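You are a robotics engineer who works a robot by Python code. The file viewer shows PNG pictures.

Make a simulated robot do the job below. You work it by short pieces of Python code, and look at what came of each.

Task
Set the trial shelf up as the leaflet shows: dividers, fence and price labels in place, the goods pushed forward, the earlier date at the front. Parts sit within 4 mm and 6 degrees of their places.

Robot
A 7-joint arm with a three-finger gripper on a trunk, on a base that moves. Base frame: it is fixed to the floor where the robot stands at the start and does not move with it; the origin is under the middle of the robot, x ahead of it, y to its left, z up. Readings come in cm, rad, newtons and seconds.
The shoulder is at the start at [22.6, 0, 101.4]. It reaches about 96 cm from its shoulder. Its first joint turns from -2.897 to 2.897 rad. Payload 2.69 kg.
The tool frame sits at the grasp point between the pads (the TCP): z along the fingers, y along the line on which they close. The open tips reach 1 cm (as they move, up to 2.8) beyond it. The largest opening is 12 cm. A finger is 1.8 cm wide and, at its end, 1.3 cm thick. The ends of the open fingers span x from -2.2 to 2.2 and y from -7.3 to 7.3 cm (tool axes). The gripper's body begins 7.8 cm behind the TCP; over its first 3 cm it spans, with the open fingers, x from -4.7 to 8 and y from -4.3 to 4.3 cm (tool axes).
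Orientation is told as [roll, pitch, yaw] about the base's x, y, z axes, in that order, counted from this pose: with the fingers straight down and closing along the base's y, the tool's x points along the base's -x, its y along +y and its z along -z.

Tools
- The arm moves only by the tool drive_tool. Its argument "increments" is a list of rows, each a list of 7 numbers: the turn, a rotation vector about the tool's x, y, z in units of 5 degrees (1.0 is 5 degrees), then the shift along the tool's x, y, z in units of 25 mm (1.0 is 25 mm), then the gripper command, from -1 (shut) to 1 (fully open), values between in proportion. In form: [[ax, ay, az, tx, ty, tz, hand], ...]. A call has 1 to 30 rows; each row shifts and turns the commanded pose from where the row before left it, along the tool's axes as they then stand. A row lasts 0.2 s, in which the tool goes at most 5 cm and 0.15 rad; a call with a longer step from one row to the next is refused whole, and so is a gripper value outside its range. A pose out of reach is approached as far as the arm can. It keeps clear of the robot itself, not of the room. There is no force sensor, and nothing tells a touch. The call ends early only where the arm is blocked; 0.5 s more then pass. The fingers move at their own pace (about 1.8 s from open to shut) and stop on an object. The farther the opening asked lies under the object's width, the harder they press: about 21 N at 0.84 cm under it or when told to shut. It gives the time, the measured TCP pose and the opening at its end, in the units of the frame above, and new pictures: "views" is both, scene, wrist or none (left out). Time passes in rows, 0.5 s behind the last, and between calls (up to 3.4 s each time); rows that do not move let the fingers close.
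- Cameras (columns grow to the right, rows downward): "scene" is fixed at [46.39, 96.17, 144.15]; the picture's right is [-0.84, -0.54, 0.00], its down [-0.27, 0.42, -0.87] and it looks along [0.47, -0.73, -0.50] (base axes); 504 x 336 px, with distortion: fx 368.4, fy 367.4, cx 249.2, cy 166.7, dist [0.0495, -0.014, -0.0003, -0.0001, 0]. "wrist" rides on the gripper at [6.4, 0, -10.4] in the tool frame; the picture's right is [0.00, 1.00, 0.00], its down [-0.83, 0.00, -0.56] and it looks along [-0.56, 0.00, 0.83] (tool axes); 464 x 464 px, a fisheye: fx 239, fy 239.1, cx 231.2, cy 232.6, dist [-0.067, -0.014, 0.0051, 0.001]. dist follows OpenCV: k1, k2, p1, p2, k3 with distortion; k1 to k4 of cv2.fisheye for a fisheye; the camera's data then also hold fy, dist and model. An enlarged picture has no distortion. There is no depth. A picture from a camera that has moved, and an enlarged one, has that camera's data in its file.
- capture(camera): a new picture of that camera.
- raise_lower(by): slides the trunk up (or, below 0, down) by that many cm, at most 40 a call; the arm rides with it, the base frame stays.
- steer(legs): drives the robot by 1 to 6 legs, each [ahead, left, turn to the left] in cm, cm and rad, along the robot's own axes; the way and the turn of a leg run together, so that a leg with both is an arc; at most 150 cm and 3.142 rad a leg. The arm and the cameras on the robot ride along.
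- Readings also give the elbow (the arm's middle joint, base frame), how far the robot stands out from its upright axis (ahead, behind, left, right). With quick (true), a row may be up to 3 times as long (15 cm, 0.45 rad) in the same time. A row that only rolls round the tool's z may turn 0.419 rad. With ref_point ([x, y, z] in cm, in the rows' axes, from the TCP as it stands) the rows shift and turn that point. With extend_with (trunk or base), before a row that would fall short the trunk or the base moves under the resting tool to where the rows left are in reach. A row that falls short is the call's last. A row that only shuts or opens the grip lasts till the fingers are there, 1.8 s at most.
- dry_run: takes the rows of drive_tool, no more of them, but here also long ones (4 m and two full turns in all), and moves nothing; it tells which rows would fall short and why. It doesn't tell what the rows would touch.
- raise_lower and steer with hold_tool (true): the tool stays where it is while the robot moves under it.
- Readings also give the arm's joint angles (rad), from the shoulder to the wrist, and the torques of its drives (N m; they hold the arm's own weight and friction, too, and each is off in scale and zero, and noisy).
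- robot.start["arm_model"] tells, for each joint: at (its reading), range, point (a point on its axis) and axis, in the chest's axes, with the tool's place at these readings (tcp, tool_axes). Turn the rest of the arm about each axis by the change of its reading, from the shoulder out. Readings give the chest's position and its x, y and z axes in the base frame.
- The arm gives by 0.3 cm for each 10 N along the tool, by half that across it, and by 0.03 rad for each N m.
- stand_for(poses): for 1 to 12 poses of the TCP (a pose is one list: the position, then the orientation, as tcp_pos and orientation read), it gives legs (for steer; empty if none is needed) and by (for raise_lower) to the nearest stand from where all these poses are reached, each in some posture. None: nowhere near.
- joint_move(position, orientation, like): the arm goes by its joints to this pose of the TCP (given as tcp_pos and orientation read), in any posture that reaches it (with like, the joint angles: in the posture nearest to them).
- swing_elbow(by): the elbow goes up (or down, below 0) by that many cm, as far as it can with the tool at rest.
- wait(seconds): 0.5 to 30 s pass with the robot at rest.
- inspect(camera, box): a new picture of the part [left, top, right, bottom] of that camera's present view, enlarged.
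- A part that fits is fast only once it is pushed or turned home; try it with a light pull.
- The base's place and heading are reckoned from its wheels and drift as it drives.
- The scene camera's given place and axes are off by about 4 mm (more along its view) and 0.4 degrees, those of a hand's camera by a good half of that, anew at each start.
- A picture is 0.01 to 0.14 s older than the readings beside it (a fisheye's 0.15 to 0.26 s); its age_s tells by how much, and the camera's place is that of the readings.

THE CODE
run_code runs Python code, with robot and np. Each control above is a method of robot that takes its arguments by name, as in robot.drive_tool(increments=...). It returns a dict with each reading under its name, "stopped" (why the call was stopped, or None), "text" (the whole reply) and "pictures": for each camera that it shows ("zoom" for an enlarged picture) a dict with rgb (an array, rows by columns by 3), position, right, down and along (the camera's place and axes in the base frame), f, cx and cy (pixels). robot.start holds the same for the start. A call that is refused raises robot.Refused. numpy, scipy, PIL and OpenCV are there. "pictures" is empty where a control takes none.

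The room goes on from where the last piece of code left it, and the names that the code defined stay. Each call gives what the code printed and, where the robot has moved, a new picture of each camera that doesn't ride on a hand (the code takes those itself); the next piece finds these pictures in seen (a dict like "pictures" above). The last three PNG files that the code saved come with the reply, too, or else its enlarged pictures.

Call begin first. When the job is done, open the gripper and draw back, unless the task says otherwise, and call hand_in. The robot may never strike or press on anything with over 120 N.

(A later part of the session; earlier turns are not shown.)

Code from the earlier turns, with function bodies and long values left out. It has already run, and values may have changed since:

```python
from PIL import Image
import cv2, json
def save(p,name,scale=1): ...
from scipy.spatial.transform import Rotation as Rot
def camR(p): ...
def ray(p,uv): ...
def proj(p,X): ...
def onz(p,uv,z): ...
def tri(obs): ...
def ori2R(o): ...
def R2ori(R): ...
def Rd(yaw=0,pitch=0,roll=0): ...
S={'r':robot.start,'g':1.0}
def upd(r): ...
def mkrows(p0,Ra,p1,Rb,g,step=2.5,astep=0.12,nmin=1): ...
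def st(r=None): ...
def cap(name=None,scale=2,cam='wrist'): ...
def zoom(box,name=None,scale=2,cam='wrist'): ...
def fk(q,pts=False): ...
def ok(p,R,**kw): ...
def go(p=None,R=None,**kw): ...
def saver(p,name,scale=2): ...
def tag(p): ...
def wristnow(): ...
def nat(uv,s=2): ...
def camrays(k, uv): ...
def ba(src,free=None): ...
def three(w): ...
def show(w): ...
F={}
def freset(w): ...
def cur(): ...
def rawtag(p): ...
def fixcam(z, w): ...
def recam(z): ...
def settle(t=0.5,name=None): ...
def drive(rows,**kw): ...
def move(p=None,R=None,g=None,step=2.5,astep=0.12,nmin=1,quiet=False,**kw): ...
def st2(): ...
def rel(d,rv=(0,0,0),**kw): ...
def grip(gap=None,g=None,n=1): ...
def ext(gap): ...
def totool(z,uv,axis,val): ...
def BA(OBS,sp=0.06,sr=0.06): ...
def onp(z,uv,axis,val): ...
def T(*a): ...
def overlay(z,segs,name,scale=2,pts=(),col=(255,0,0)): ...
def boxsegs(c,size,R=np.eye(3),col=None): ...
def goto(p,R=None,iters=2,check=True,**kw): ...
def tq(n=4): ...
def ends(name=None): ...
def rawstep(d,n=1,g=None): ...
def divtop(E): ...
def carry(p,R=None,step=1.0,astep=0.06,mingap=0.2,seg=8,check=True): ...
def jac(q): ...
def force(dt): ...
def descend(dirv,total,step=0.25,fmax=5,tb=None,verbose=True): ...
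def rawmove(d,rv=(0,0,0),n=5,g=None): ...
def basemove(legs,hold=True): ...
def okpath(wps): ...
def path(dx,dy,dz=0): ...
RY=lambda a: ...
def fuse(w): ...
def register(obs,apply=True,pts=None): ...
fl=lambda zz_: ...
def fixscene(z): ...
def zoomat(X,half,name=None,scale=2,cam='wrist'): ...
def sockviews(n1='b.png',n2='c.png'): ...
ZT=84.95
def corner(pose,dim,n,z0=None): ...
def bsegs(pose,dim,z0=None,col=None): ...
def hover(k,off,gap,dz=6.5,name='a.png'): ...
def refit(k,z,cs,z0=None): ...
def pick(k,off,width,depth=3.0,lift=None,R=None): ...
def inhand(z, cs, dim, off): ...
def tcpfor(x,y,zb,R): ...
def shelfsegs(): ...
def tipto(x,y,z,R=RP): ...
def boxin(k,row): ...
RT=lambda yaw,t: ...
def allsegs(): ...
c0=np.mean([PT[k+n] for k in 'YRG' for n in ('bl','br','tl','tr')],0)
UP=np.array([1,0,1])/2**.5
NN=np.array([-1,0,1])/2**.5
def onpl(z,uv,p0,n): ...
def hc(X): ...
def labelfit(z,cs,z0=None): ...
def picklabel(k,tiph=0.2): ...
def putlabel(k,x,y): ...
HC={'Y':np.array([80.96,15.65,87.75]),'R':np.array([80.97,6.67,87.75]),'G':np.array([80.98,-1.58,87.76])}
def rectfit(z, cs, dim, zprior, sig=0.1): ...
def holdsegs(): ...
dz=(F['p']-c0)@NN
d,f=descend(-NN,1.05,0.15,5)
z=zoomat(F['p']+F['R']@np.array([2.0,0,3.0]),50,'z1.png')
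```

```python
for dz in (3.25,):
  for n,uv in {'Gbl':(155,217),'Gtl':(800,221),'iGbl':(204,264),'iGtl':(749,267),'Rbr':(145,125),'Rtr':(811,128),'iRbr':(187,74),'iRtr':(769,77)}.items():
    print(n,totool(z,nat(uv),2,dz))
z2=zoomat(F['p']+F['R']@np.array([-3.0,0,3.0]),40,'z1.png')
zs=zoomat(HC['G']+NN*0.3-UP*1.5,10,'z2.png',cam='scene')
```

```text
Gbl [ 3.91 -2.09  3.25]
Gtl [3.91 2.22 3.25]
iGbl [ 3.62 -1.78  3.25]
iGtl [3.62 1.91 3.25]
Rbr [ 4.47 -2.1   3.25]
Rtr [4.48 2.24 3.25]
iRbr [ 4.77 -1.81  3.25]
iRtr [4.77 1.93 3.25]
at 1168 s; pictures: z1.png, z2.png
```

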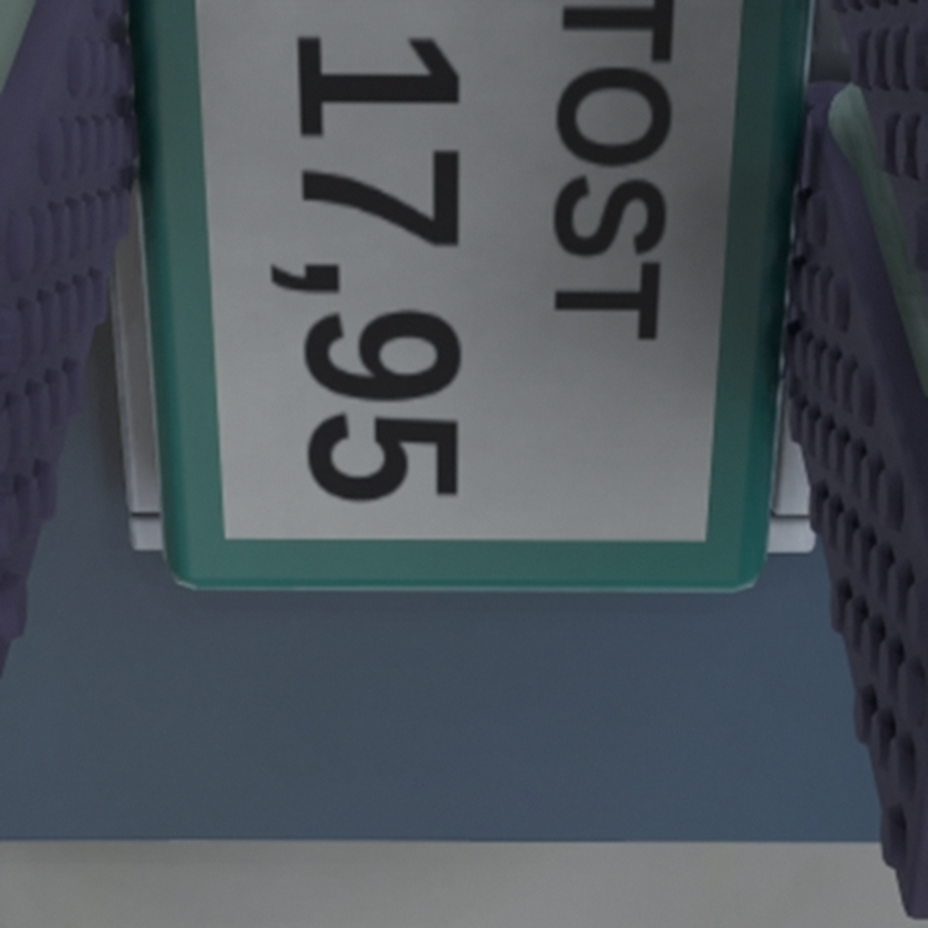

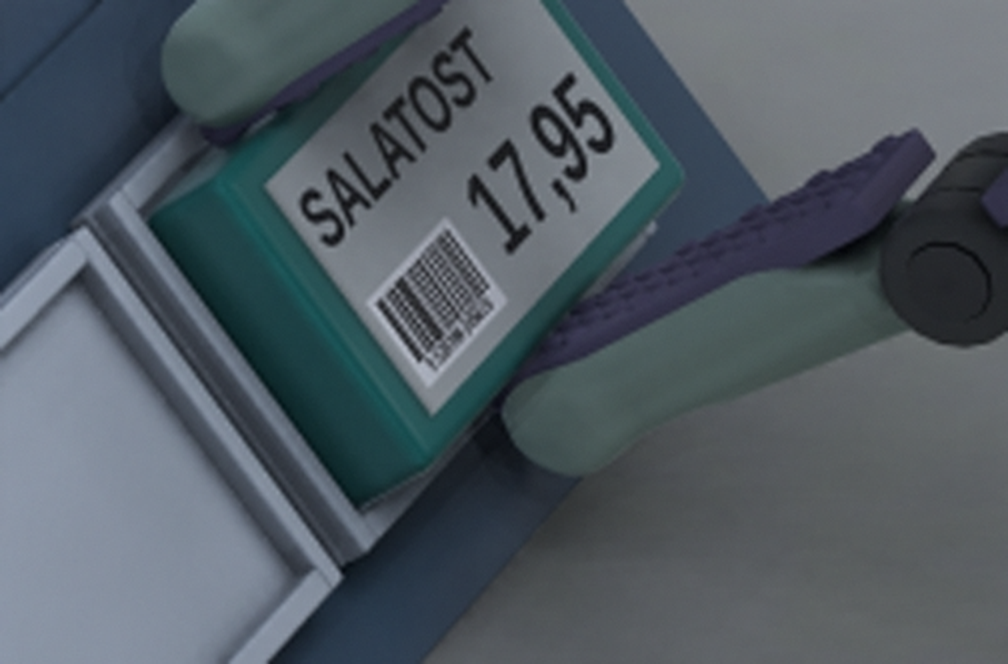

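```python
for uv in [(130,549),(817,552),(131,515)]: print(totool(z2,nat(uv),2,3.25))
for uv in [(224,539),(706,541)]: print('disp',totool(z2,nat(uv),2,2.17))
rawstep(NN*0.3,1); upd(robot.wait(seconds=0.5)); rawstep(UP*0.06,1); upd(robot.wait(seconds=0.5))
tb=tq(3)
d,f=descend(-NN,0.8,0.1,7,tb=tb); print(d,f,f[:3]@NN,f[:3]@UP,hc(F['p']))
w=settle(); st2(); print(hc(F['p']))
z=zoomat(F['p']+F['R']@np.array([2.0,0,3.0]),50,'z1.png')
zs=zoomat(HC['G']+NN*0.3-UP*1.5,10,'z2.png',cam='scene')
```

```text
[-3.84 -2.11  3.25]
[-3.84  2.24  3.25]
[-3.58 -2.08  3.25]
disp [-2.96 -1.39  2.17]
disp [-2.96  1.42  2.17]
0.1 cmd [78.53 -1.68 90.13] tcp [78.31 -1.34 90.05] F [-2.65 -1.24  2.03  0.06  0.09  0.05] gap 3.61
0.2 cmd [78.6  -1.68 90.06] tcp [78.31 -1.35 90.05] F [-5.67  0.99  1.19 -0.07 -0.29 -0.1 ] gap 3.61
0.3 cmd [78.67 -1.68 89.99] tcp [78.31 -1.34 90.05] F [-7.94  0.27  3.59 -0.03 -0.1  -0.04] gap 3.61
0.30000000000000004 [-7.94  0.27  3.59 -0.03 -0.1  -0.04] 8.15077787664665 -3.0773776869792475 [-0.04 -1.68  3.21]
t 1174.7 P [78.63 -1.65 90.05] ori [ 45.15   0.1  -89.98] gap 3.61 q [ 1.59  1.53 -1.47  1.89 -1.82  0.93 -1.22] inn [-0.09  0.05  0.11] [ 0.05 -0.09 -0.05]
[-0.04 -1.65  3.28]
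at 1175 s; pictures: scene, z1.png, z2.png
```

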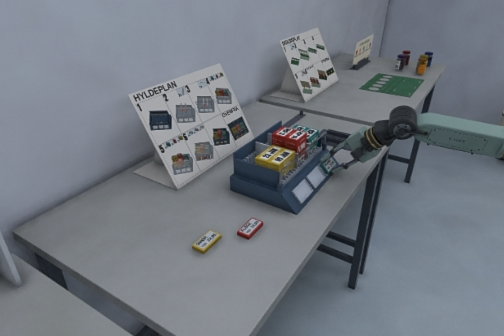

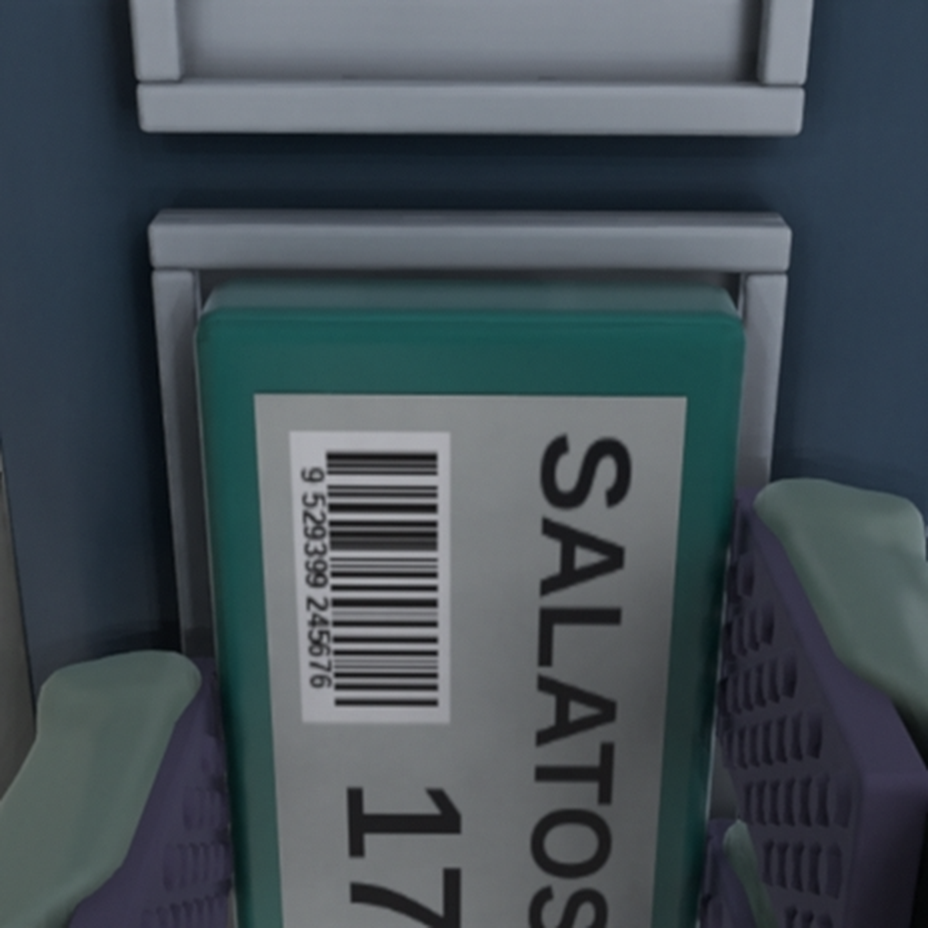

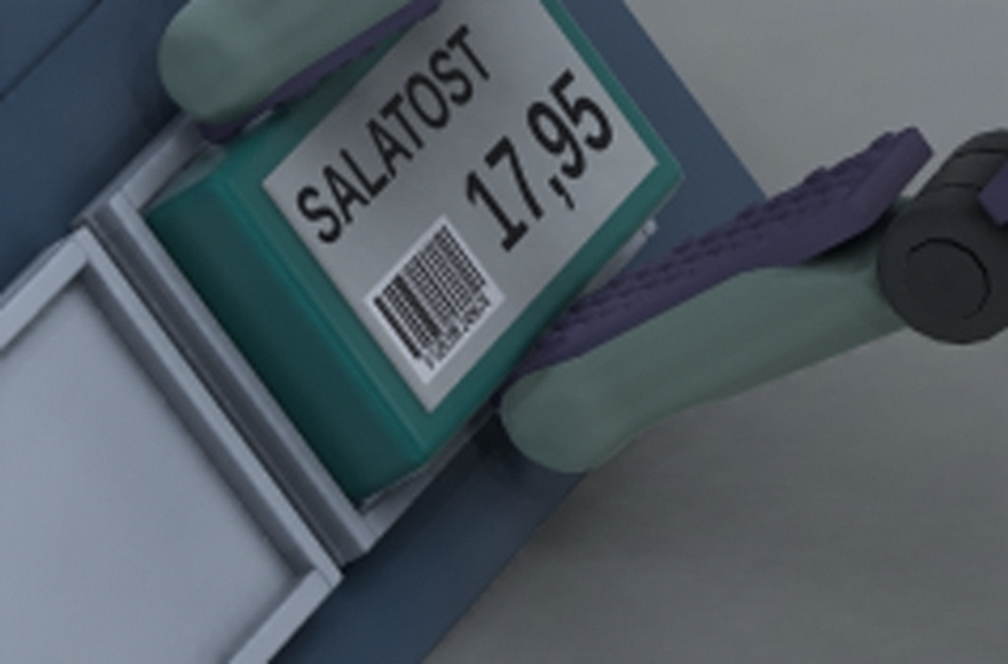

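```python
for n,a,b in [('BL',(687,397),(262,181)),('FL',(254,393),(428,412)),('Gtl',(792,230),(95,214)),('Gbl',(148,225),(371,544)),('Rtr',(802,135),(84,232)),('Rbr',(140,131),(342,577))]:
    X=T((z,a),(zs,b)); X=X[0] if isinstance(X,tuple) else X; print(n,hc(np.array(X)))
rawstep(NN*0.15,1); upd(robot.wait(seconds=0.5)); tb=tq(3)
ims=[]
for d in ([0,0.25,0],[0,-0.5,0],np.array([0,0.25,0])+UP*0.25,-UP*0.5,UP*0.25):
    rawstep(d,2); w=settle(); f=force(tq(2)-tb); print(d,S['r']['tcp_pos'],'F u,y,n',round(f[:3]@UP,1),round(f[1],1),round(f[:3]@NN,1))
    zz=zoom([181,105,281,165],None,2,'wrist'); ims.append(zz['rgb'])
Image.fromarray(np.vstack(ims[:4]).astype(np.uint8)).resize((700,int(700*4*ims[0].shape[0]/ims[0].shape[1]))).save('z1.png')
```

```text
BL [1.41 1.36 1.01]
FL [-1.4   1.36  0.98]
Gtl [ 2.14  2.17 -0.22]
Gbl [-2.12  2.22  0.11]
Rtr [ 2.13  2.79 -0.03]
Rbr [-2.15  2.78 -0.01]
[0, 0.25, 0] [78.31, -1.34, 90.05] F u,y,n 3.4 -7.6 -0.3
innovation [ 0.07  0.34 -0.03] [0.01 0.   0.11]
[0, -0.5, 0] [78.31, -1.35, 90.05] F u,y,n 2.3 3.1 -2.6
innovation [-0.2  -0.25 -0.15] [0.1  0.19 0.  ]
[0.18 0.25 0.18] [78.35, -1.31, 90.09] F u,y,n -6.9 0.8 -2.1
innovation [0.36 0.01 0.33] [-0.08 -0.15  0.02]
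[-0.35 -0.   -0.35] [78.33, -1.3, 90.07] F u,y,n 6.2 -0.2 -1.7
[0.18 0.   0.18] [78.33, -1.31, 90.08] F u,y,n 2.9 0.7 -0.6
at 1188 s; pictures: scene
```

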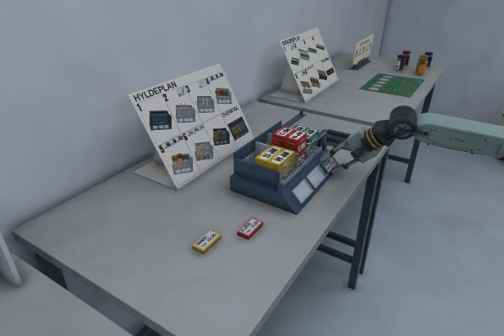

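```python
print(ims[0].shape)
zr=zoomat(HC['R']+np.array([0,-3,0]),9,'z1.png',cam='scene')
zy=zoomat(np.array([86,35,85.5]),12,'z2.png',cam='scene')
w=settle(); zw=zoomat(HC['R']+np.array([0,-3.5,0]),40,'z3.png'); print(hc(F['p']))
```

```text
(464, 464, 3)
[ 0.1  -1.64  3.34]
at 1188 s; pictures: scene, z1.png, z2.png, z3.png
```

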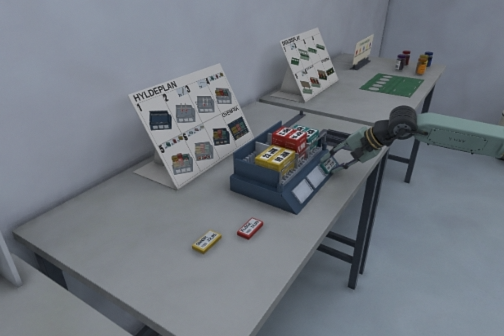

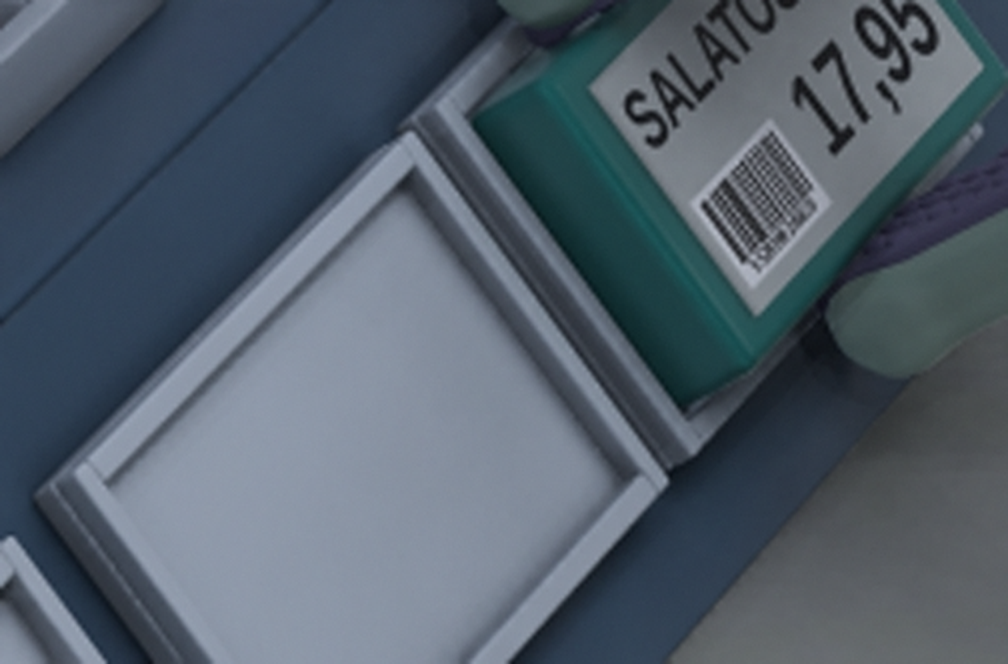

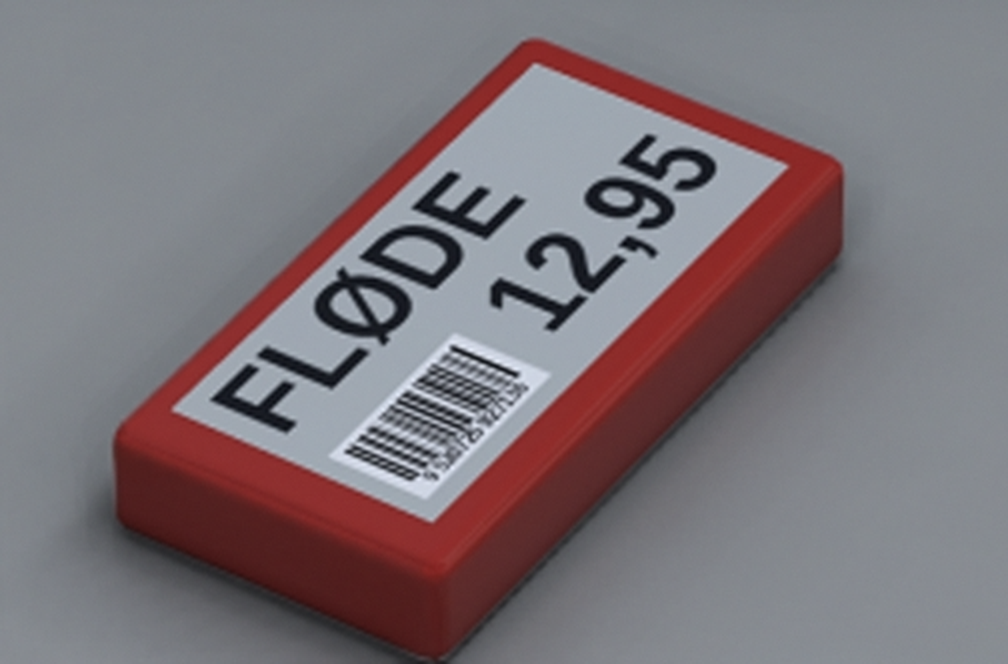

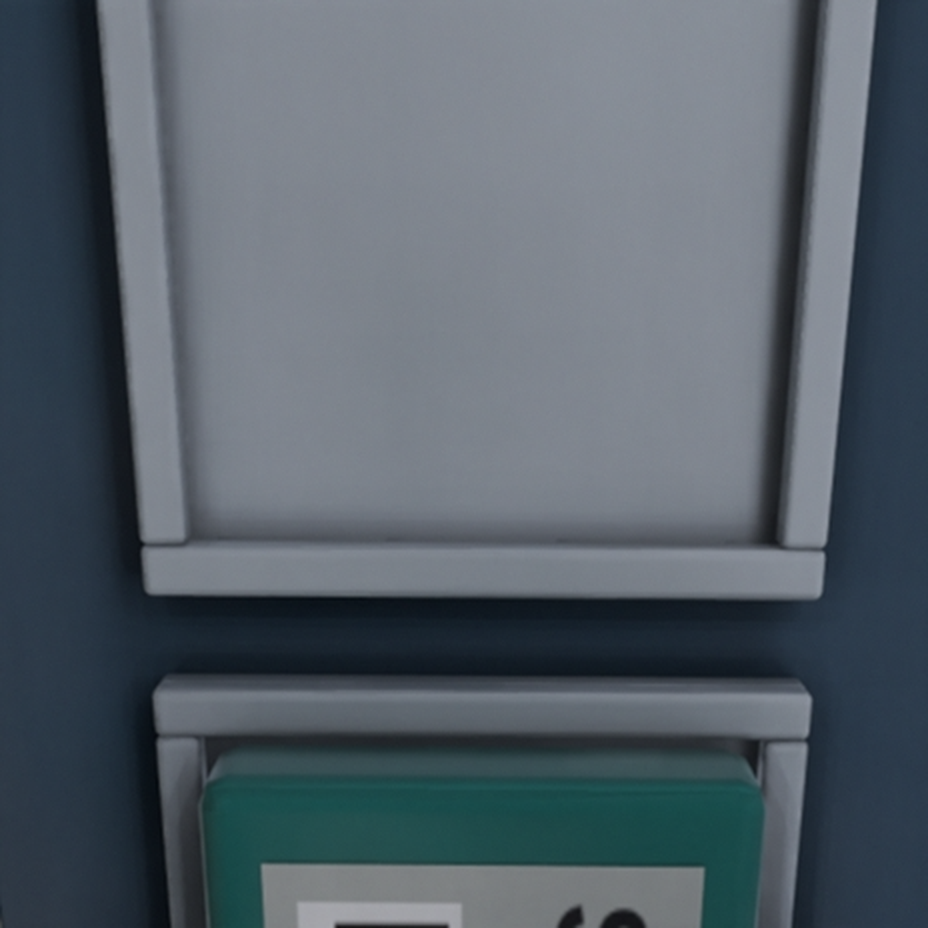

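```python
cs={'BL':(172,410),'FL':(432,522),'FR':(790,167),'BR':(534,63)}
P={n:onp(zy,uv,2,ZT+1.2) for n,uv in cs.items()}; c=np.mean(list(P.values()),0); print(P,c)
psi=np.degrees(np.arctan2(*(P['FL']+P['BL']-P['FR']-P['BR'])[[1,0]]))-90; print(psi)
overlay(zy,boxsegs(c-[0,0,0.6],[3.6,7.0,1.2],Rot.from_euler('z',psi,degrees=True).as_matrix(),(0,255,0)),'z1.png')
a=onpl(zr,(640,474),c0,NN); b=onpl(zr,(412,165),c0,NN); print(hc(a),hc(b))
for uv in [(622,485),(398,186),(508,335)]: print(hc(onp(zr,uv,1,a[1])))
cs={'BL':(588,88),'FL':(757,315),'FR':(986,68)}
for h in (0.9,1.0,1.1,1.2): print(h,[hc(onpl(zr,uv,c0+NN*h,NN)) for uv in cs.values()])
print('rim',hc(onpl(zr,(700,452),c0,NN)),hc(onpl(zr,(432,104),c0,NN)),hc(onpl(zr,(668,482),c0,NN)),hc(onpl(zr,(408,133),c0,NN)))
Image.fromarray(zr['rgb'].astype(np.uint8)).crop((150,30,400,280)).resize((1000,1000),Image.LANCZOS).save('z2.png')
```

```text
{'BL': array([87.31, 38.23, 86.15]), 'FL': array([84.53, 38.24, 86.15]), 'FR': array([84.49, 32.27, 86.15]), 'BR': array([87.31, 32.25, 86.15])} [85.91 35.24 86.15]
-0.19453731997644752
[-1.87  3.12  0.  ] [1.89 3.12 0.  ]
[-1.87  3.12 -0.25]
[ 1.78  3.12 -0.28]
[-0.03  3.12 -0.28]
0.9 [array([1.38, 1.23, 0.9 ]), array([-1.41,  1.21,  0.9 ]), array([-1.43, -4.74,  0.9 ])]
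1.0 [array([1.4 , 1.38, 1.  ]), array([-1.39,  1.35,  1.  ]), array([-1.41, -4.58,  1.  ])]
1.1 [array([1.42, 1.53, 1.1 ]), array([-1.36,  1.5 ,  1.1 ]), array([-1.38, -4.43,  1.1 ])]
1.2 [array([1.44, 1.68, 1.2 ]), array([-1.33,  1.65,  1.2 ]), array([-1.35, -4.27,  1.2 ])]
rim [-2.16  2.08  0.  ] [2.17 2.24 0.  ] [-2.13  2.82  0.  ] [ 2.14  2.86 -0.  ]
at 1188 s; pictures: z1.png, z2.png
```

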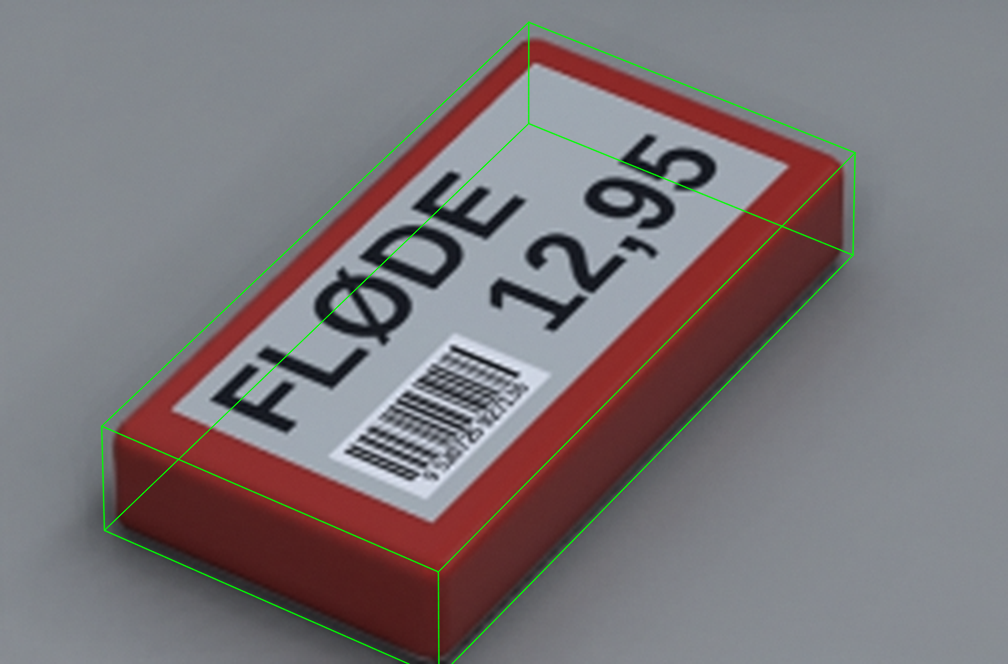

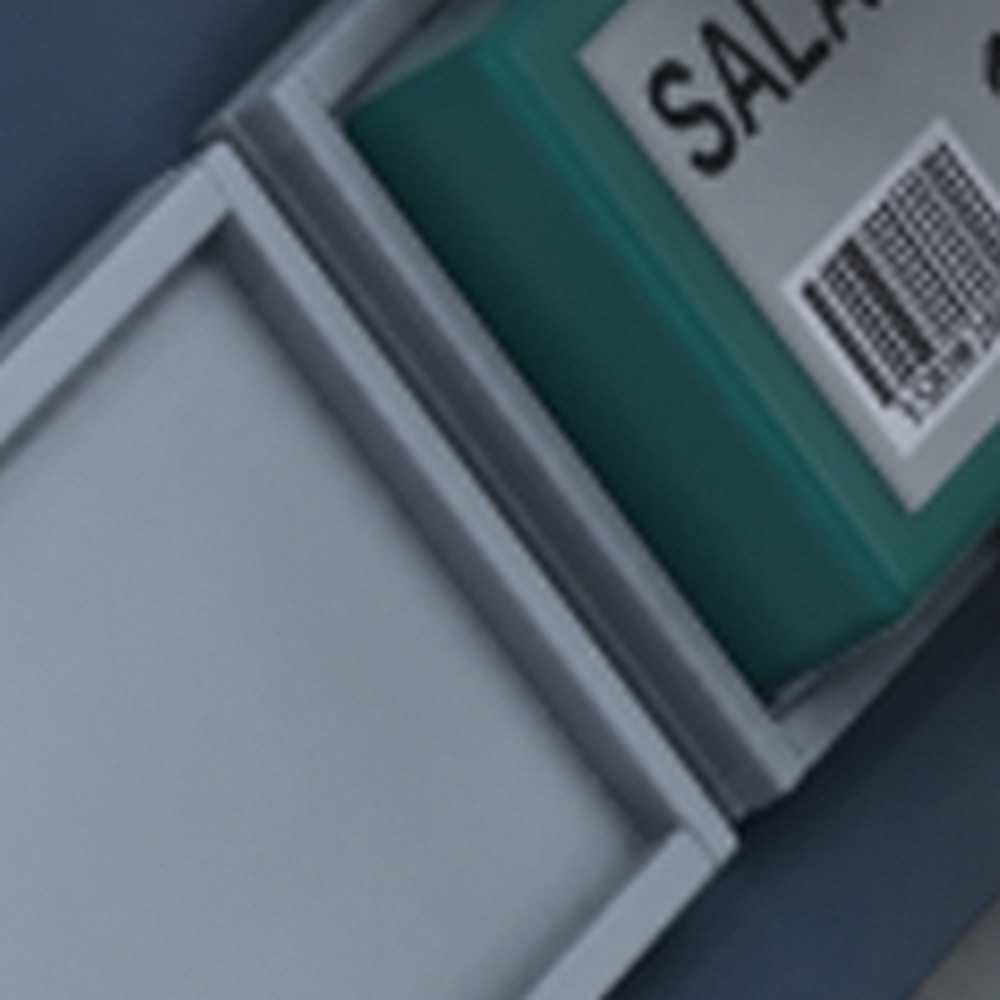

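```python
def track(z0,z1,uv,r=25):
    a=cv2.cvtColor(z0['rgb'].astype(np.uint8),cv2.COLOR_RGB2GRAY); b=cv2.cvtColor(z1['rgb'].astype(np.uint8),cv2.COLOR_RGB2GRAY)
    p=np.array([nat(u) for u in uv],np.float32).reshape(-1,1,2)
    q,s,e=cv2.calcOpticalFlowPyrLK(a,b,p,None,winSize=(2*r+1,2*r+1),maxLevel=3)
    return (q-p).reshape(-1,2)*2
print('2x px per cm along n',(proj(zr,HC['G']+NN*1.1+[0,2,0])-proj(zr,HC['G']+NN*1.0+[0,2,0]))*20)
for i in range(6):
    rawstep(-NN*0.1,1); upd(robot.wait(seconds=0.5)); f=force(tq(2)-tb)
    z_=zoomat(HC['R']+np.array([0,-3,0]),9,None,cam='scene')
    print(i,S['r']['tcp_pos'],'F u,y,n',round(f[:3]@UP,1),round(f[1],1),round(f[:3]@NN,1),track(zr,z_,[(750,200),(860,90),(640,474)]).round(1).tolist(),S['r']['finger_gap'])
    if f[:3]@NN>14: break
save(z_,'z1.png')
```

```text
2x px per cm along n [ 74.49 -42.99]
0 [78.33, -1.31, 90.08] F u,y,n 1.2 -0.1 1.4 [[-0.10000000149011612, -0.0], [-0.0, -0.0], [0.0, 0.0]] 3.61
1 [78.34, -1.31, 90.08] F u,y,n -0.5 0.5 5.0 [[-0.10000000149011612, -0.10000000149011612], [-0.0, -0.10000000149011612], [-0.0, -0.0]] 3.61
2 [78.34, -1.31, 90.08] F u,y,n 0.9 2.8 8.4 [[0.0, 0.0], [-0.0, 0.0], [-0.0, 0.0]] 3.61
3 [78.34, -1.3, 90.08] F u,y,n 0.7 -0.4 8.8 [[-0.10000000149011612, 0.20000000298023224], [-0.0, 0.0], [-0.0, 0.0]] 3.61
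4 [78.34, -1.31, 90.08] F u,y,n 1.0 1.3 11.6 [[-0.0, 0.10000000149011612], [-0.0, 0.0], [-0.0, 0.0]] 3.61
5 [78.34, -1.31, 90.08] F u,y,n -1.1 0.8 13.0 [[-0.10000000149011612, 0.10000000149011612], [-0.0, 0.0], [-0.0, 0.0]] 3.61
at 1200 s; pictures: scene, z1.png
```

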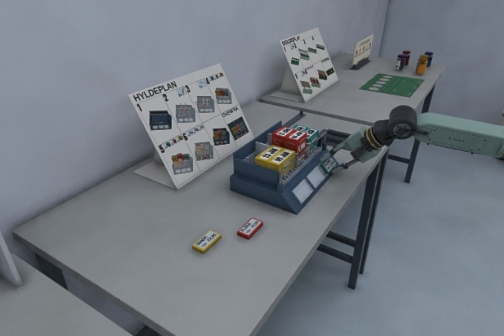

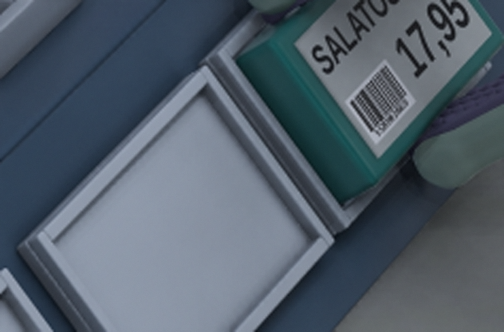

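```python
t1=tq(8); o1_=S['r']['orientation']; w1=settle(); zA=zoomat(F['p']+F['R']@np.array([2.0,0,3.0]),50,None); print(o1_,hc(F['p']))
for i in range(7):
    rawstep(NN*0.15,1); upd(robot.wait(seconds=0.5)); f=force(tq(3)-t1)
    z_=zoomat(HC['R']+np.array([0,-3,0]),9,None,cam='scene'); tr=track(zr,z_,[(750,200),(860,90)])
    print(i,S['r']['tcp_pos'],S['r']['orientation'],'F u,y,n',round(f[:3]@UP,1),round(f[1],1),round(f[:3]@NN,1),'M u,y,n',round(f[3:]@UP,2),round(f[4],2),round(f[3:]@NN,2),np.round(tr.astype(float),1).tolist())
    if tr[0,0]>3: break
```

```text
innovation [-0.47  0.03  0.3 ] [ 0.13  0.16 -0.01]
[0.785, 0.004, -1.566] [-0.02 -1.61  3.29]
0 [78.35, -1.3, 90.08] [0.784, 0.001, -1.566] F u,y,n -0.5 -1.7 -2.1 M u,y,n 0.01 -0.08 0.01 [[-0.1, 0.2], [-0.0, 0.0]]
1 [78.35, -1.3, 90.08] [0.785, 0.001, -1.566] F u,y,n 1.7 -0.9 -3.7 M u,y,n 0.01 0.08 -0.01 [[-0.0, 0.2], [-0.0, 0.0]]
2 [78.34, -1.3, 90.07] [0.785, 0.001, -1.566] F u,y,n 4.2 -1.9 -7.9 M u,y,n 0.05 0.29 -0.02 [[-0.0, 0.2], [-0.0, 0.0]]
3 [78.34, -1.3, 90.07] [0.786, 0.002, -1.567] F u,y,n 6.4 -1.6 -13.1 M u,y,n -0.1 -0.19 -0.04 [[-0.0, 0.2], [0.0, 0.1]]
4 [78.34, -1.3, 90.07] [0.789, 0.004, -1.568] F u,y,n 6.1 -0.6 -16.0 M u,y,n -0.17 -0.52 -0.04 [[-0.0, 0.1], [0.0, 0.0]]
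5 [78.33, -1.3, 90.06] [0.791, 0.004, -1.566] F u,y,n 8.6 -0.4 -20.0 M u,y,n 0.06 0.09 -0.03 [[0.0, 0.0], [0.0, -0.0]]
6 [78.01, -1.56, 90.18] [0.786, 0.002, -1.569] F u,y,n 1.8 -2.9 -13.9 M u,y,n -0.09 -0.08 -0.05 [[38.4, -11.8], [38.9, -11.4]]
at 1221 s; pictures: scene, 2494_zoom.png, 2500_zoom.png, 2506_zoom.png
```

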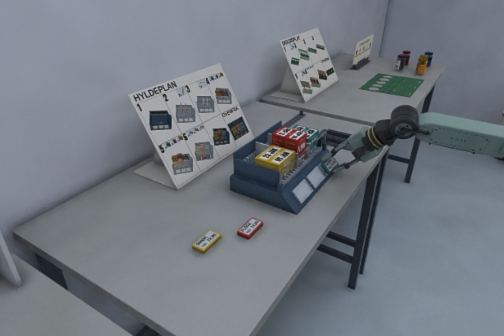

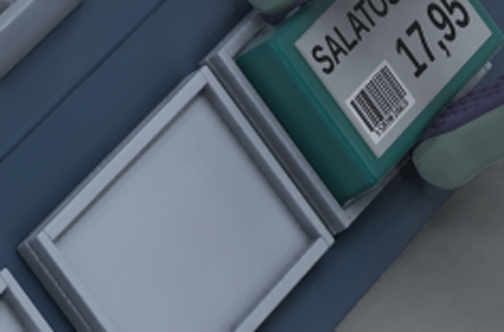

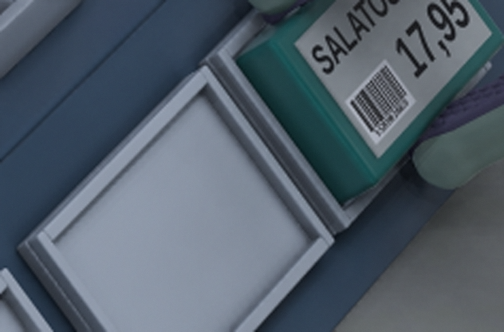

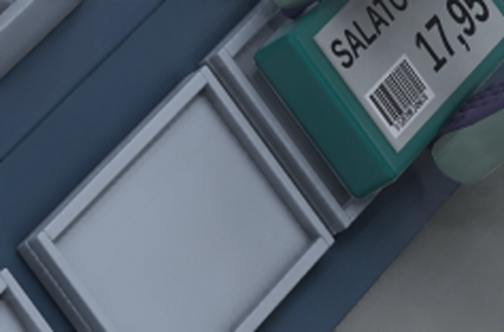

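```python
rawstep(NN*0.15+UP*0.155+np.array([0,0.26,0]),2); w=settle(); freset(w); w=settle(); st2(); print(hc(F['p']),S['r']['tcp_pos'])
z=zoomat(F['p']+F['R']@np.array([2.0,0,3.0]),50,'z1.png')
zs=zoomat(HC['R']+np.array([0,-3,0]),9,'z2.png',cam='scene')
print(track(zr,zs,[(750,200),(860,90)]))
```

```text
innovation [ 0.33  0.01 -0.44] [-0.11 -0.09 -0.17]
t 1223.1 P [78.26 -1.38 90.65] ori [ 45.08   0.07 -89.98] gap 3.61 q [ 1.6   1.54 -1.46  1.91 -1.82  0.94 -1.21] inn [-0.03  0.05 -0.08] [0.05 0.   0.01]
[ 0.13 -1.38  3.97] [77.84, -1.12, 90.58]
[[ 26.36 -24.2 ]
 [ 28.11 -23.42]]
at 1223 s; pictures: scene, z1.png, z2.png
```

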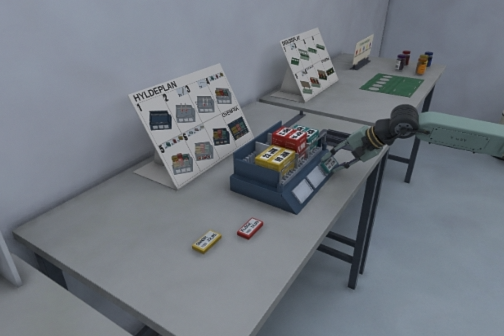

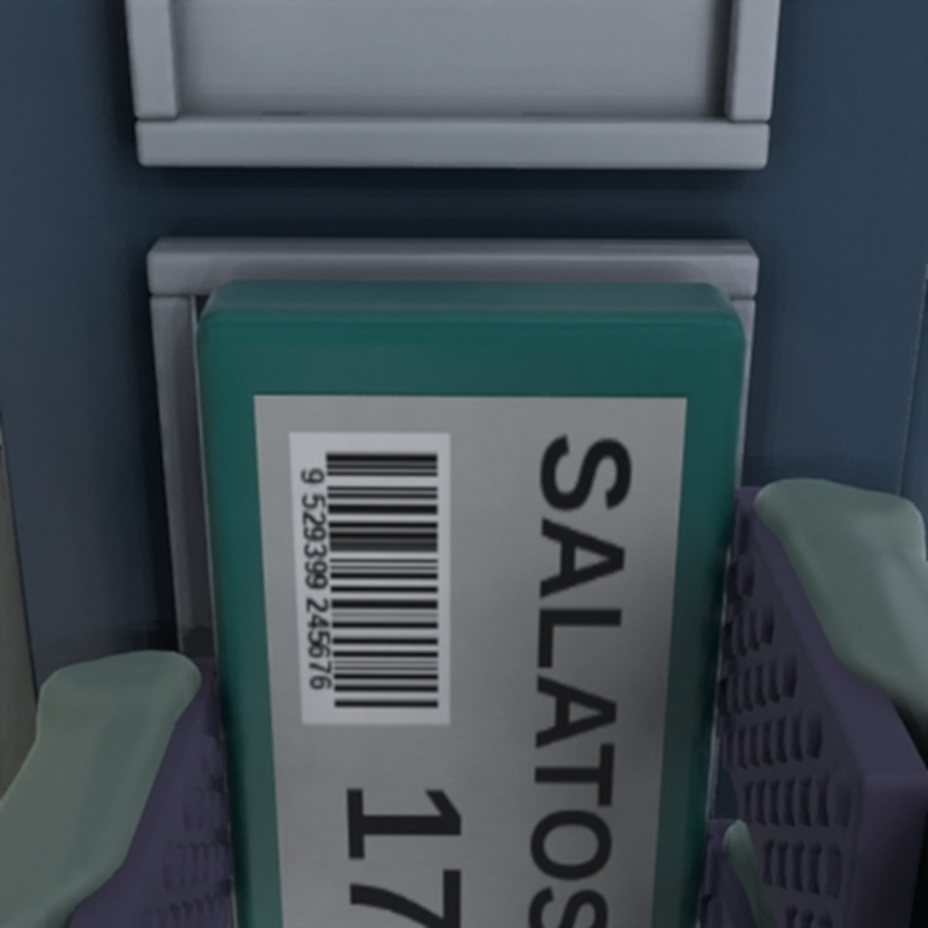

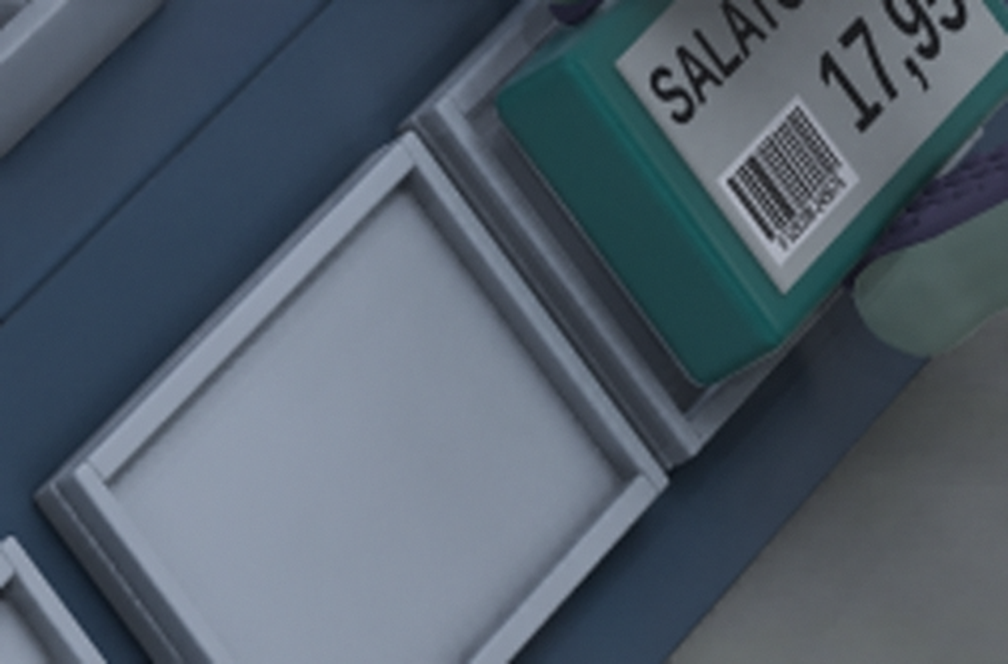

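```python
def holdoff(z,bl,tl,lab=(0.04,0.03)):
    # depth from apparent width (4.31) blended with kinematics
    dz=(F['p']-c0)@NN; a=totool(z,nat(bl),2,dz); b=totool(z,nat(tl),2,dz); wd=np.linalg.norm(b-a)
    dz2=(dz+10.4)*4.31/wd-10.4; d=(dz+dz2)/2
    a=totool(z,nat(bl),2,d); b=totool(z,nat(tl),2,d); c=(a+b)/2
    off=np.array([c[0]-3.85-lab[0],c[1]-lab[1],0]); print('dz kin/vis',round(dz,2),round(dz2,2),'off',off,'yaw',np.degrees(np.arctan2(-(b-a)[0],(b-a)[1])).round(2)); return off,d
off,d=holdoff(z,(147,255),(759,259))
rawstep(F['R']@off,2); upd(robot.wait(seconds=0.5))
w=settle(); z=zoomat(F['p']+F['R']@np.array([2.0,0,3.0]),50,'z1.png'); print(S['r']['tcp_pos'],hc(F['p']))
```

```text
dz kin/vis 3.97 3.85 off [-0.35 -0.13  0.  ] yaw -0.02
[77.95, -1.52, 90.37] [-0.05 -1.75  3.88]
at 1225 s; pictures: scene, z1.png
```

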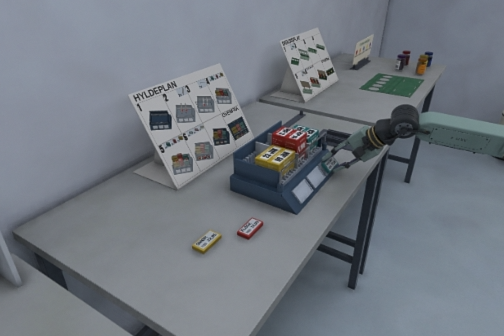

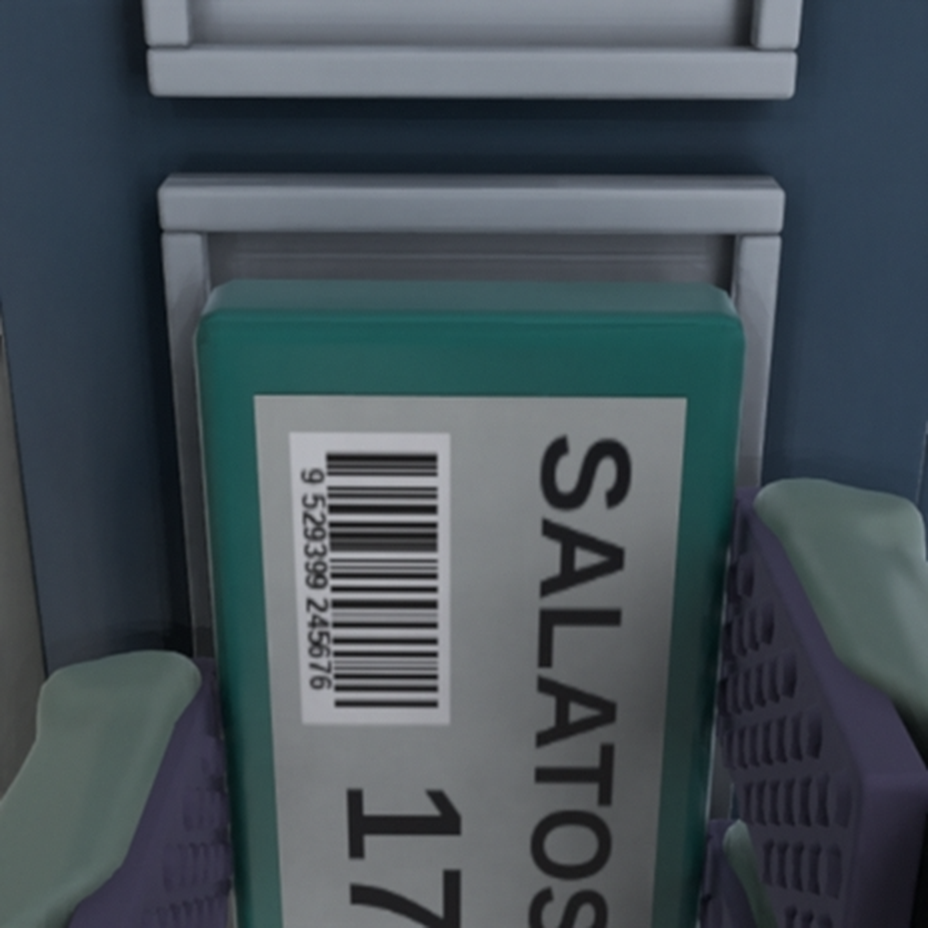

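```python
off,d=holdoff(z,(159,189),(785,193))
rawstep(F['R']@off,1); upd(robot.wait(seconds=0.5)); tb=tq(3)
def pressin(tb,fmax=11,total=1.5,step=0.15,ref=None):
    done=0
    while done<total:
        rawstep(-NN*step,1); done+=step; upd(robot.wait(seconds=0.5)); f=force(tq(2)-tb)
        print(round(done,2),S['r']['tcp_pos'],'n',round((np.array(S['r']['tcp_pos'])-c0)@NN,2),'F u,y,n',round(f[:3]@UP,1),round(f[1],1),round(f[:3]@NN,1),'M',f[3:],S['r']['finger_gap'])
        if f[:3]@NN>fmax or np.linalg.norm(f[:3])>fmax+4: break
    return done,f
pressin(tb)
zs=zoomat(HC['R']+np.array([0,-3,0]),9,'z2.png',cam='scene'); print(track(zr,zs,[(750,200),(860,90)]))
w=settle(); z=zoomat(F['p']+F['R']@np.array([2.0,0,3.0]),50,'z1.png'); print(S['r']['tcp_pos'],hc(F['p']))
```

```text
dz kin/vis 3.88 3.78 off [0.1 0.  0. ] yaw -0.03
0.15 [78.0, -1.56, 90.33] n 3.92 F u,y,n -0.4 0.2 0.5 M [-0.04 -0.06 -0.02] 3.61
0.3 [78.04, -1.52, 90.19] n 3.8 F u,y,n 0.1 -0.1 0.2 M [ 0.    0.03 -0.  ] 3.61
0.45 [78.2, -1.49, 90.01] n 3.56 F u,y,n -0.2 1.7 1.0 M [-0.05 -0.05 -0.04] 3.61
0.6 [78.41, -1.45, 90.04] n 3.43 F u,y,n -0.6 3.1 0.9 M [-0.09 -0.09 -0.07] 3.61
0.75 [78.34, -1.37, 90.1] n 3.52 F u,y,n 0.9 1.1 3.6 M [ 0.03 -0.03  0.08] 3.61
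0.9 [78.34, -1.37, 90.1] n 3.52 F u,y,n -0.2 1.7 5.7 M [-0.01 -0.16  0.04] 3.61
1.05 [78.34, -1.37, 90.1] n 3.52 F u,y,n -1.5 2.6 9.4 M [ 0.01 -0.04  0.04] 3.61
1.2 [78.35, -1.37, 90.1] n 3.51 F u,y,n -2.9 1.9 12.4 M [-0.04 -0.3   0.03] 3.61
[[-0.19  0.11]
 [-0.03  0.08]]
innovation [-0.37 -0.02  0.46] [ 0.   -0.03  0.09]
[78.35, -1.37, 90.1] [ 0.01 -1.67  3.27]
at 1243 s; pictures: scene, z2.png, z1.png
```

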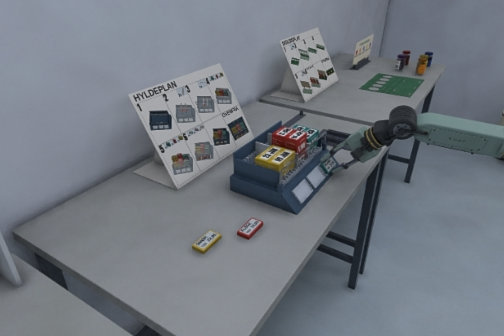

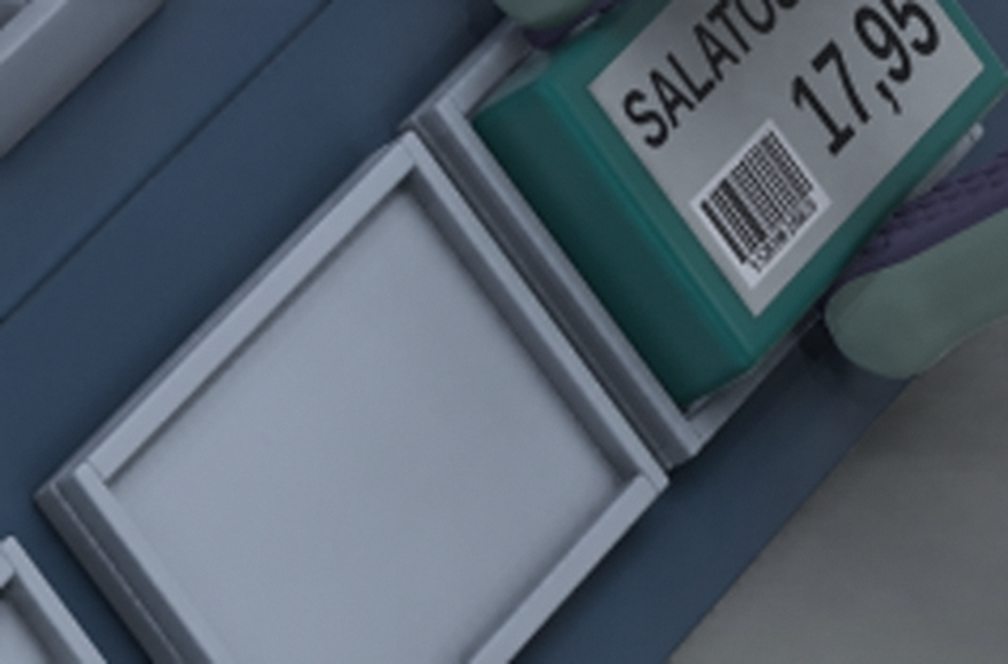

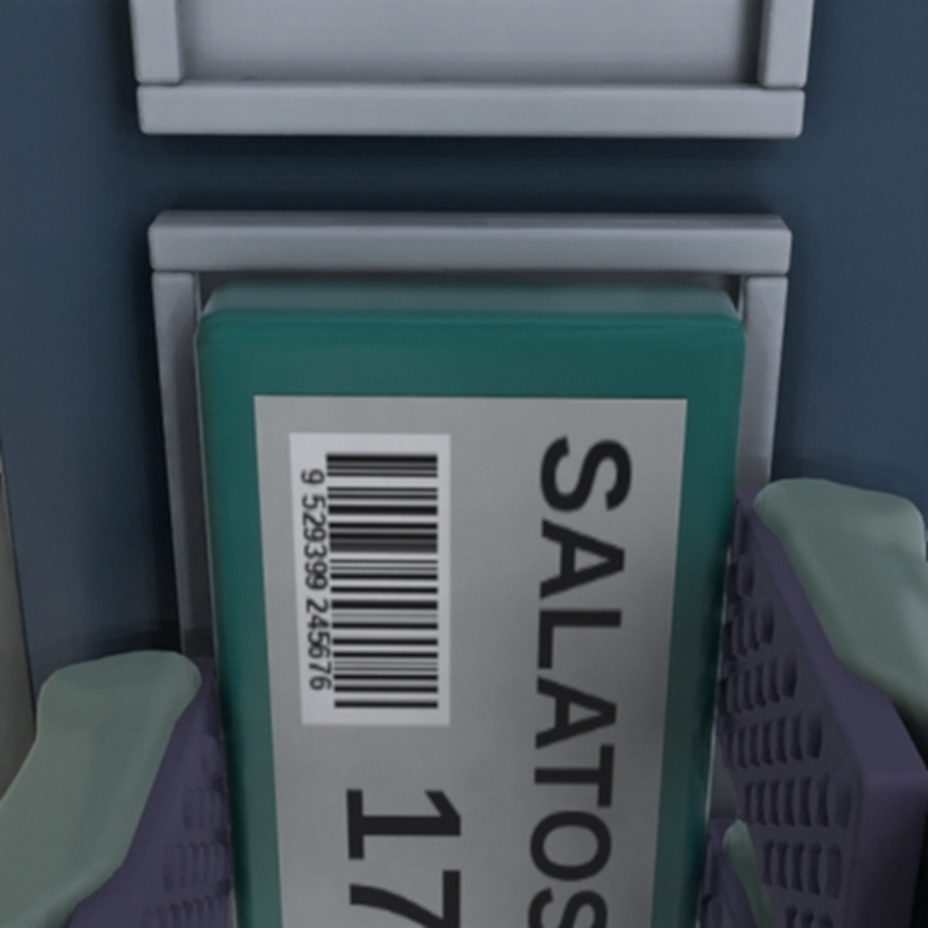

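```python
def release(tb,back=0.45):
    rawstep(NN*back,2); upd(robot.wait(seconds=0.5)); f=force(tq(2)-tb); print('F u,y,n',round(f[:3]@UP,1),round(f[1],1),round(f[:3]@NN,1))
    w=grip(4.8); freset(w); print('gap',w['gap'])
    rawstep(NN*2,4); w=settle(); freset(w); rel(NN*5,step=1.5)
release(tb)
zs=zoomat(HC['R']+np.array([0,-3,0]),9,None,cam='scene'); print(track(zr,zs,[(750,200),(860,90)]))
z=zoomat(HC['G'],70,'z1.png')
zs=zoomat(HC['R'],26,'z2.png',cam='scene')
```

```text
F u,y,n 0.4 1.8 5.5
innovation [ 0.47 -0.09 -0.49] [-0.03  0.    0.02]
gap 4.83
innovation [-0.33 -0.08 -0.15] [0.01 0.01 0.03]
t 1249.6 P [73.63 -1.74 94.76] ori [ 45.07   0.11 -89.82] gap 4.83 q [ 1.72  1.58 -1.38  2.01 -1.71  0.99 -1.24] inn [-0.33 -0.08 -0.15] [0.01 0.01 0.03]
[[-0.06  0.05]
 [-0.05 -0.11]]
at 1250 s; pictures: scene, z1.png, z2.png
```

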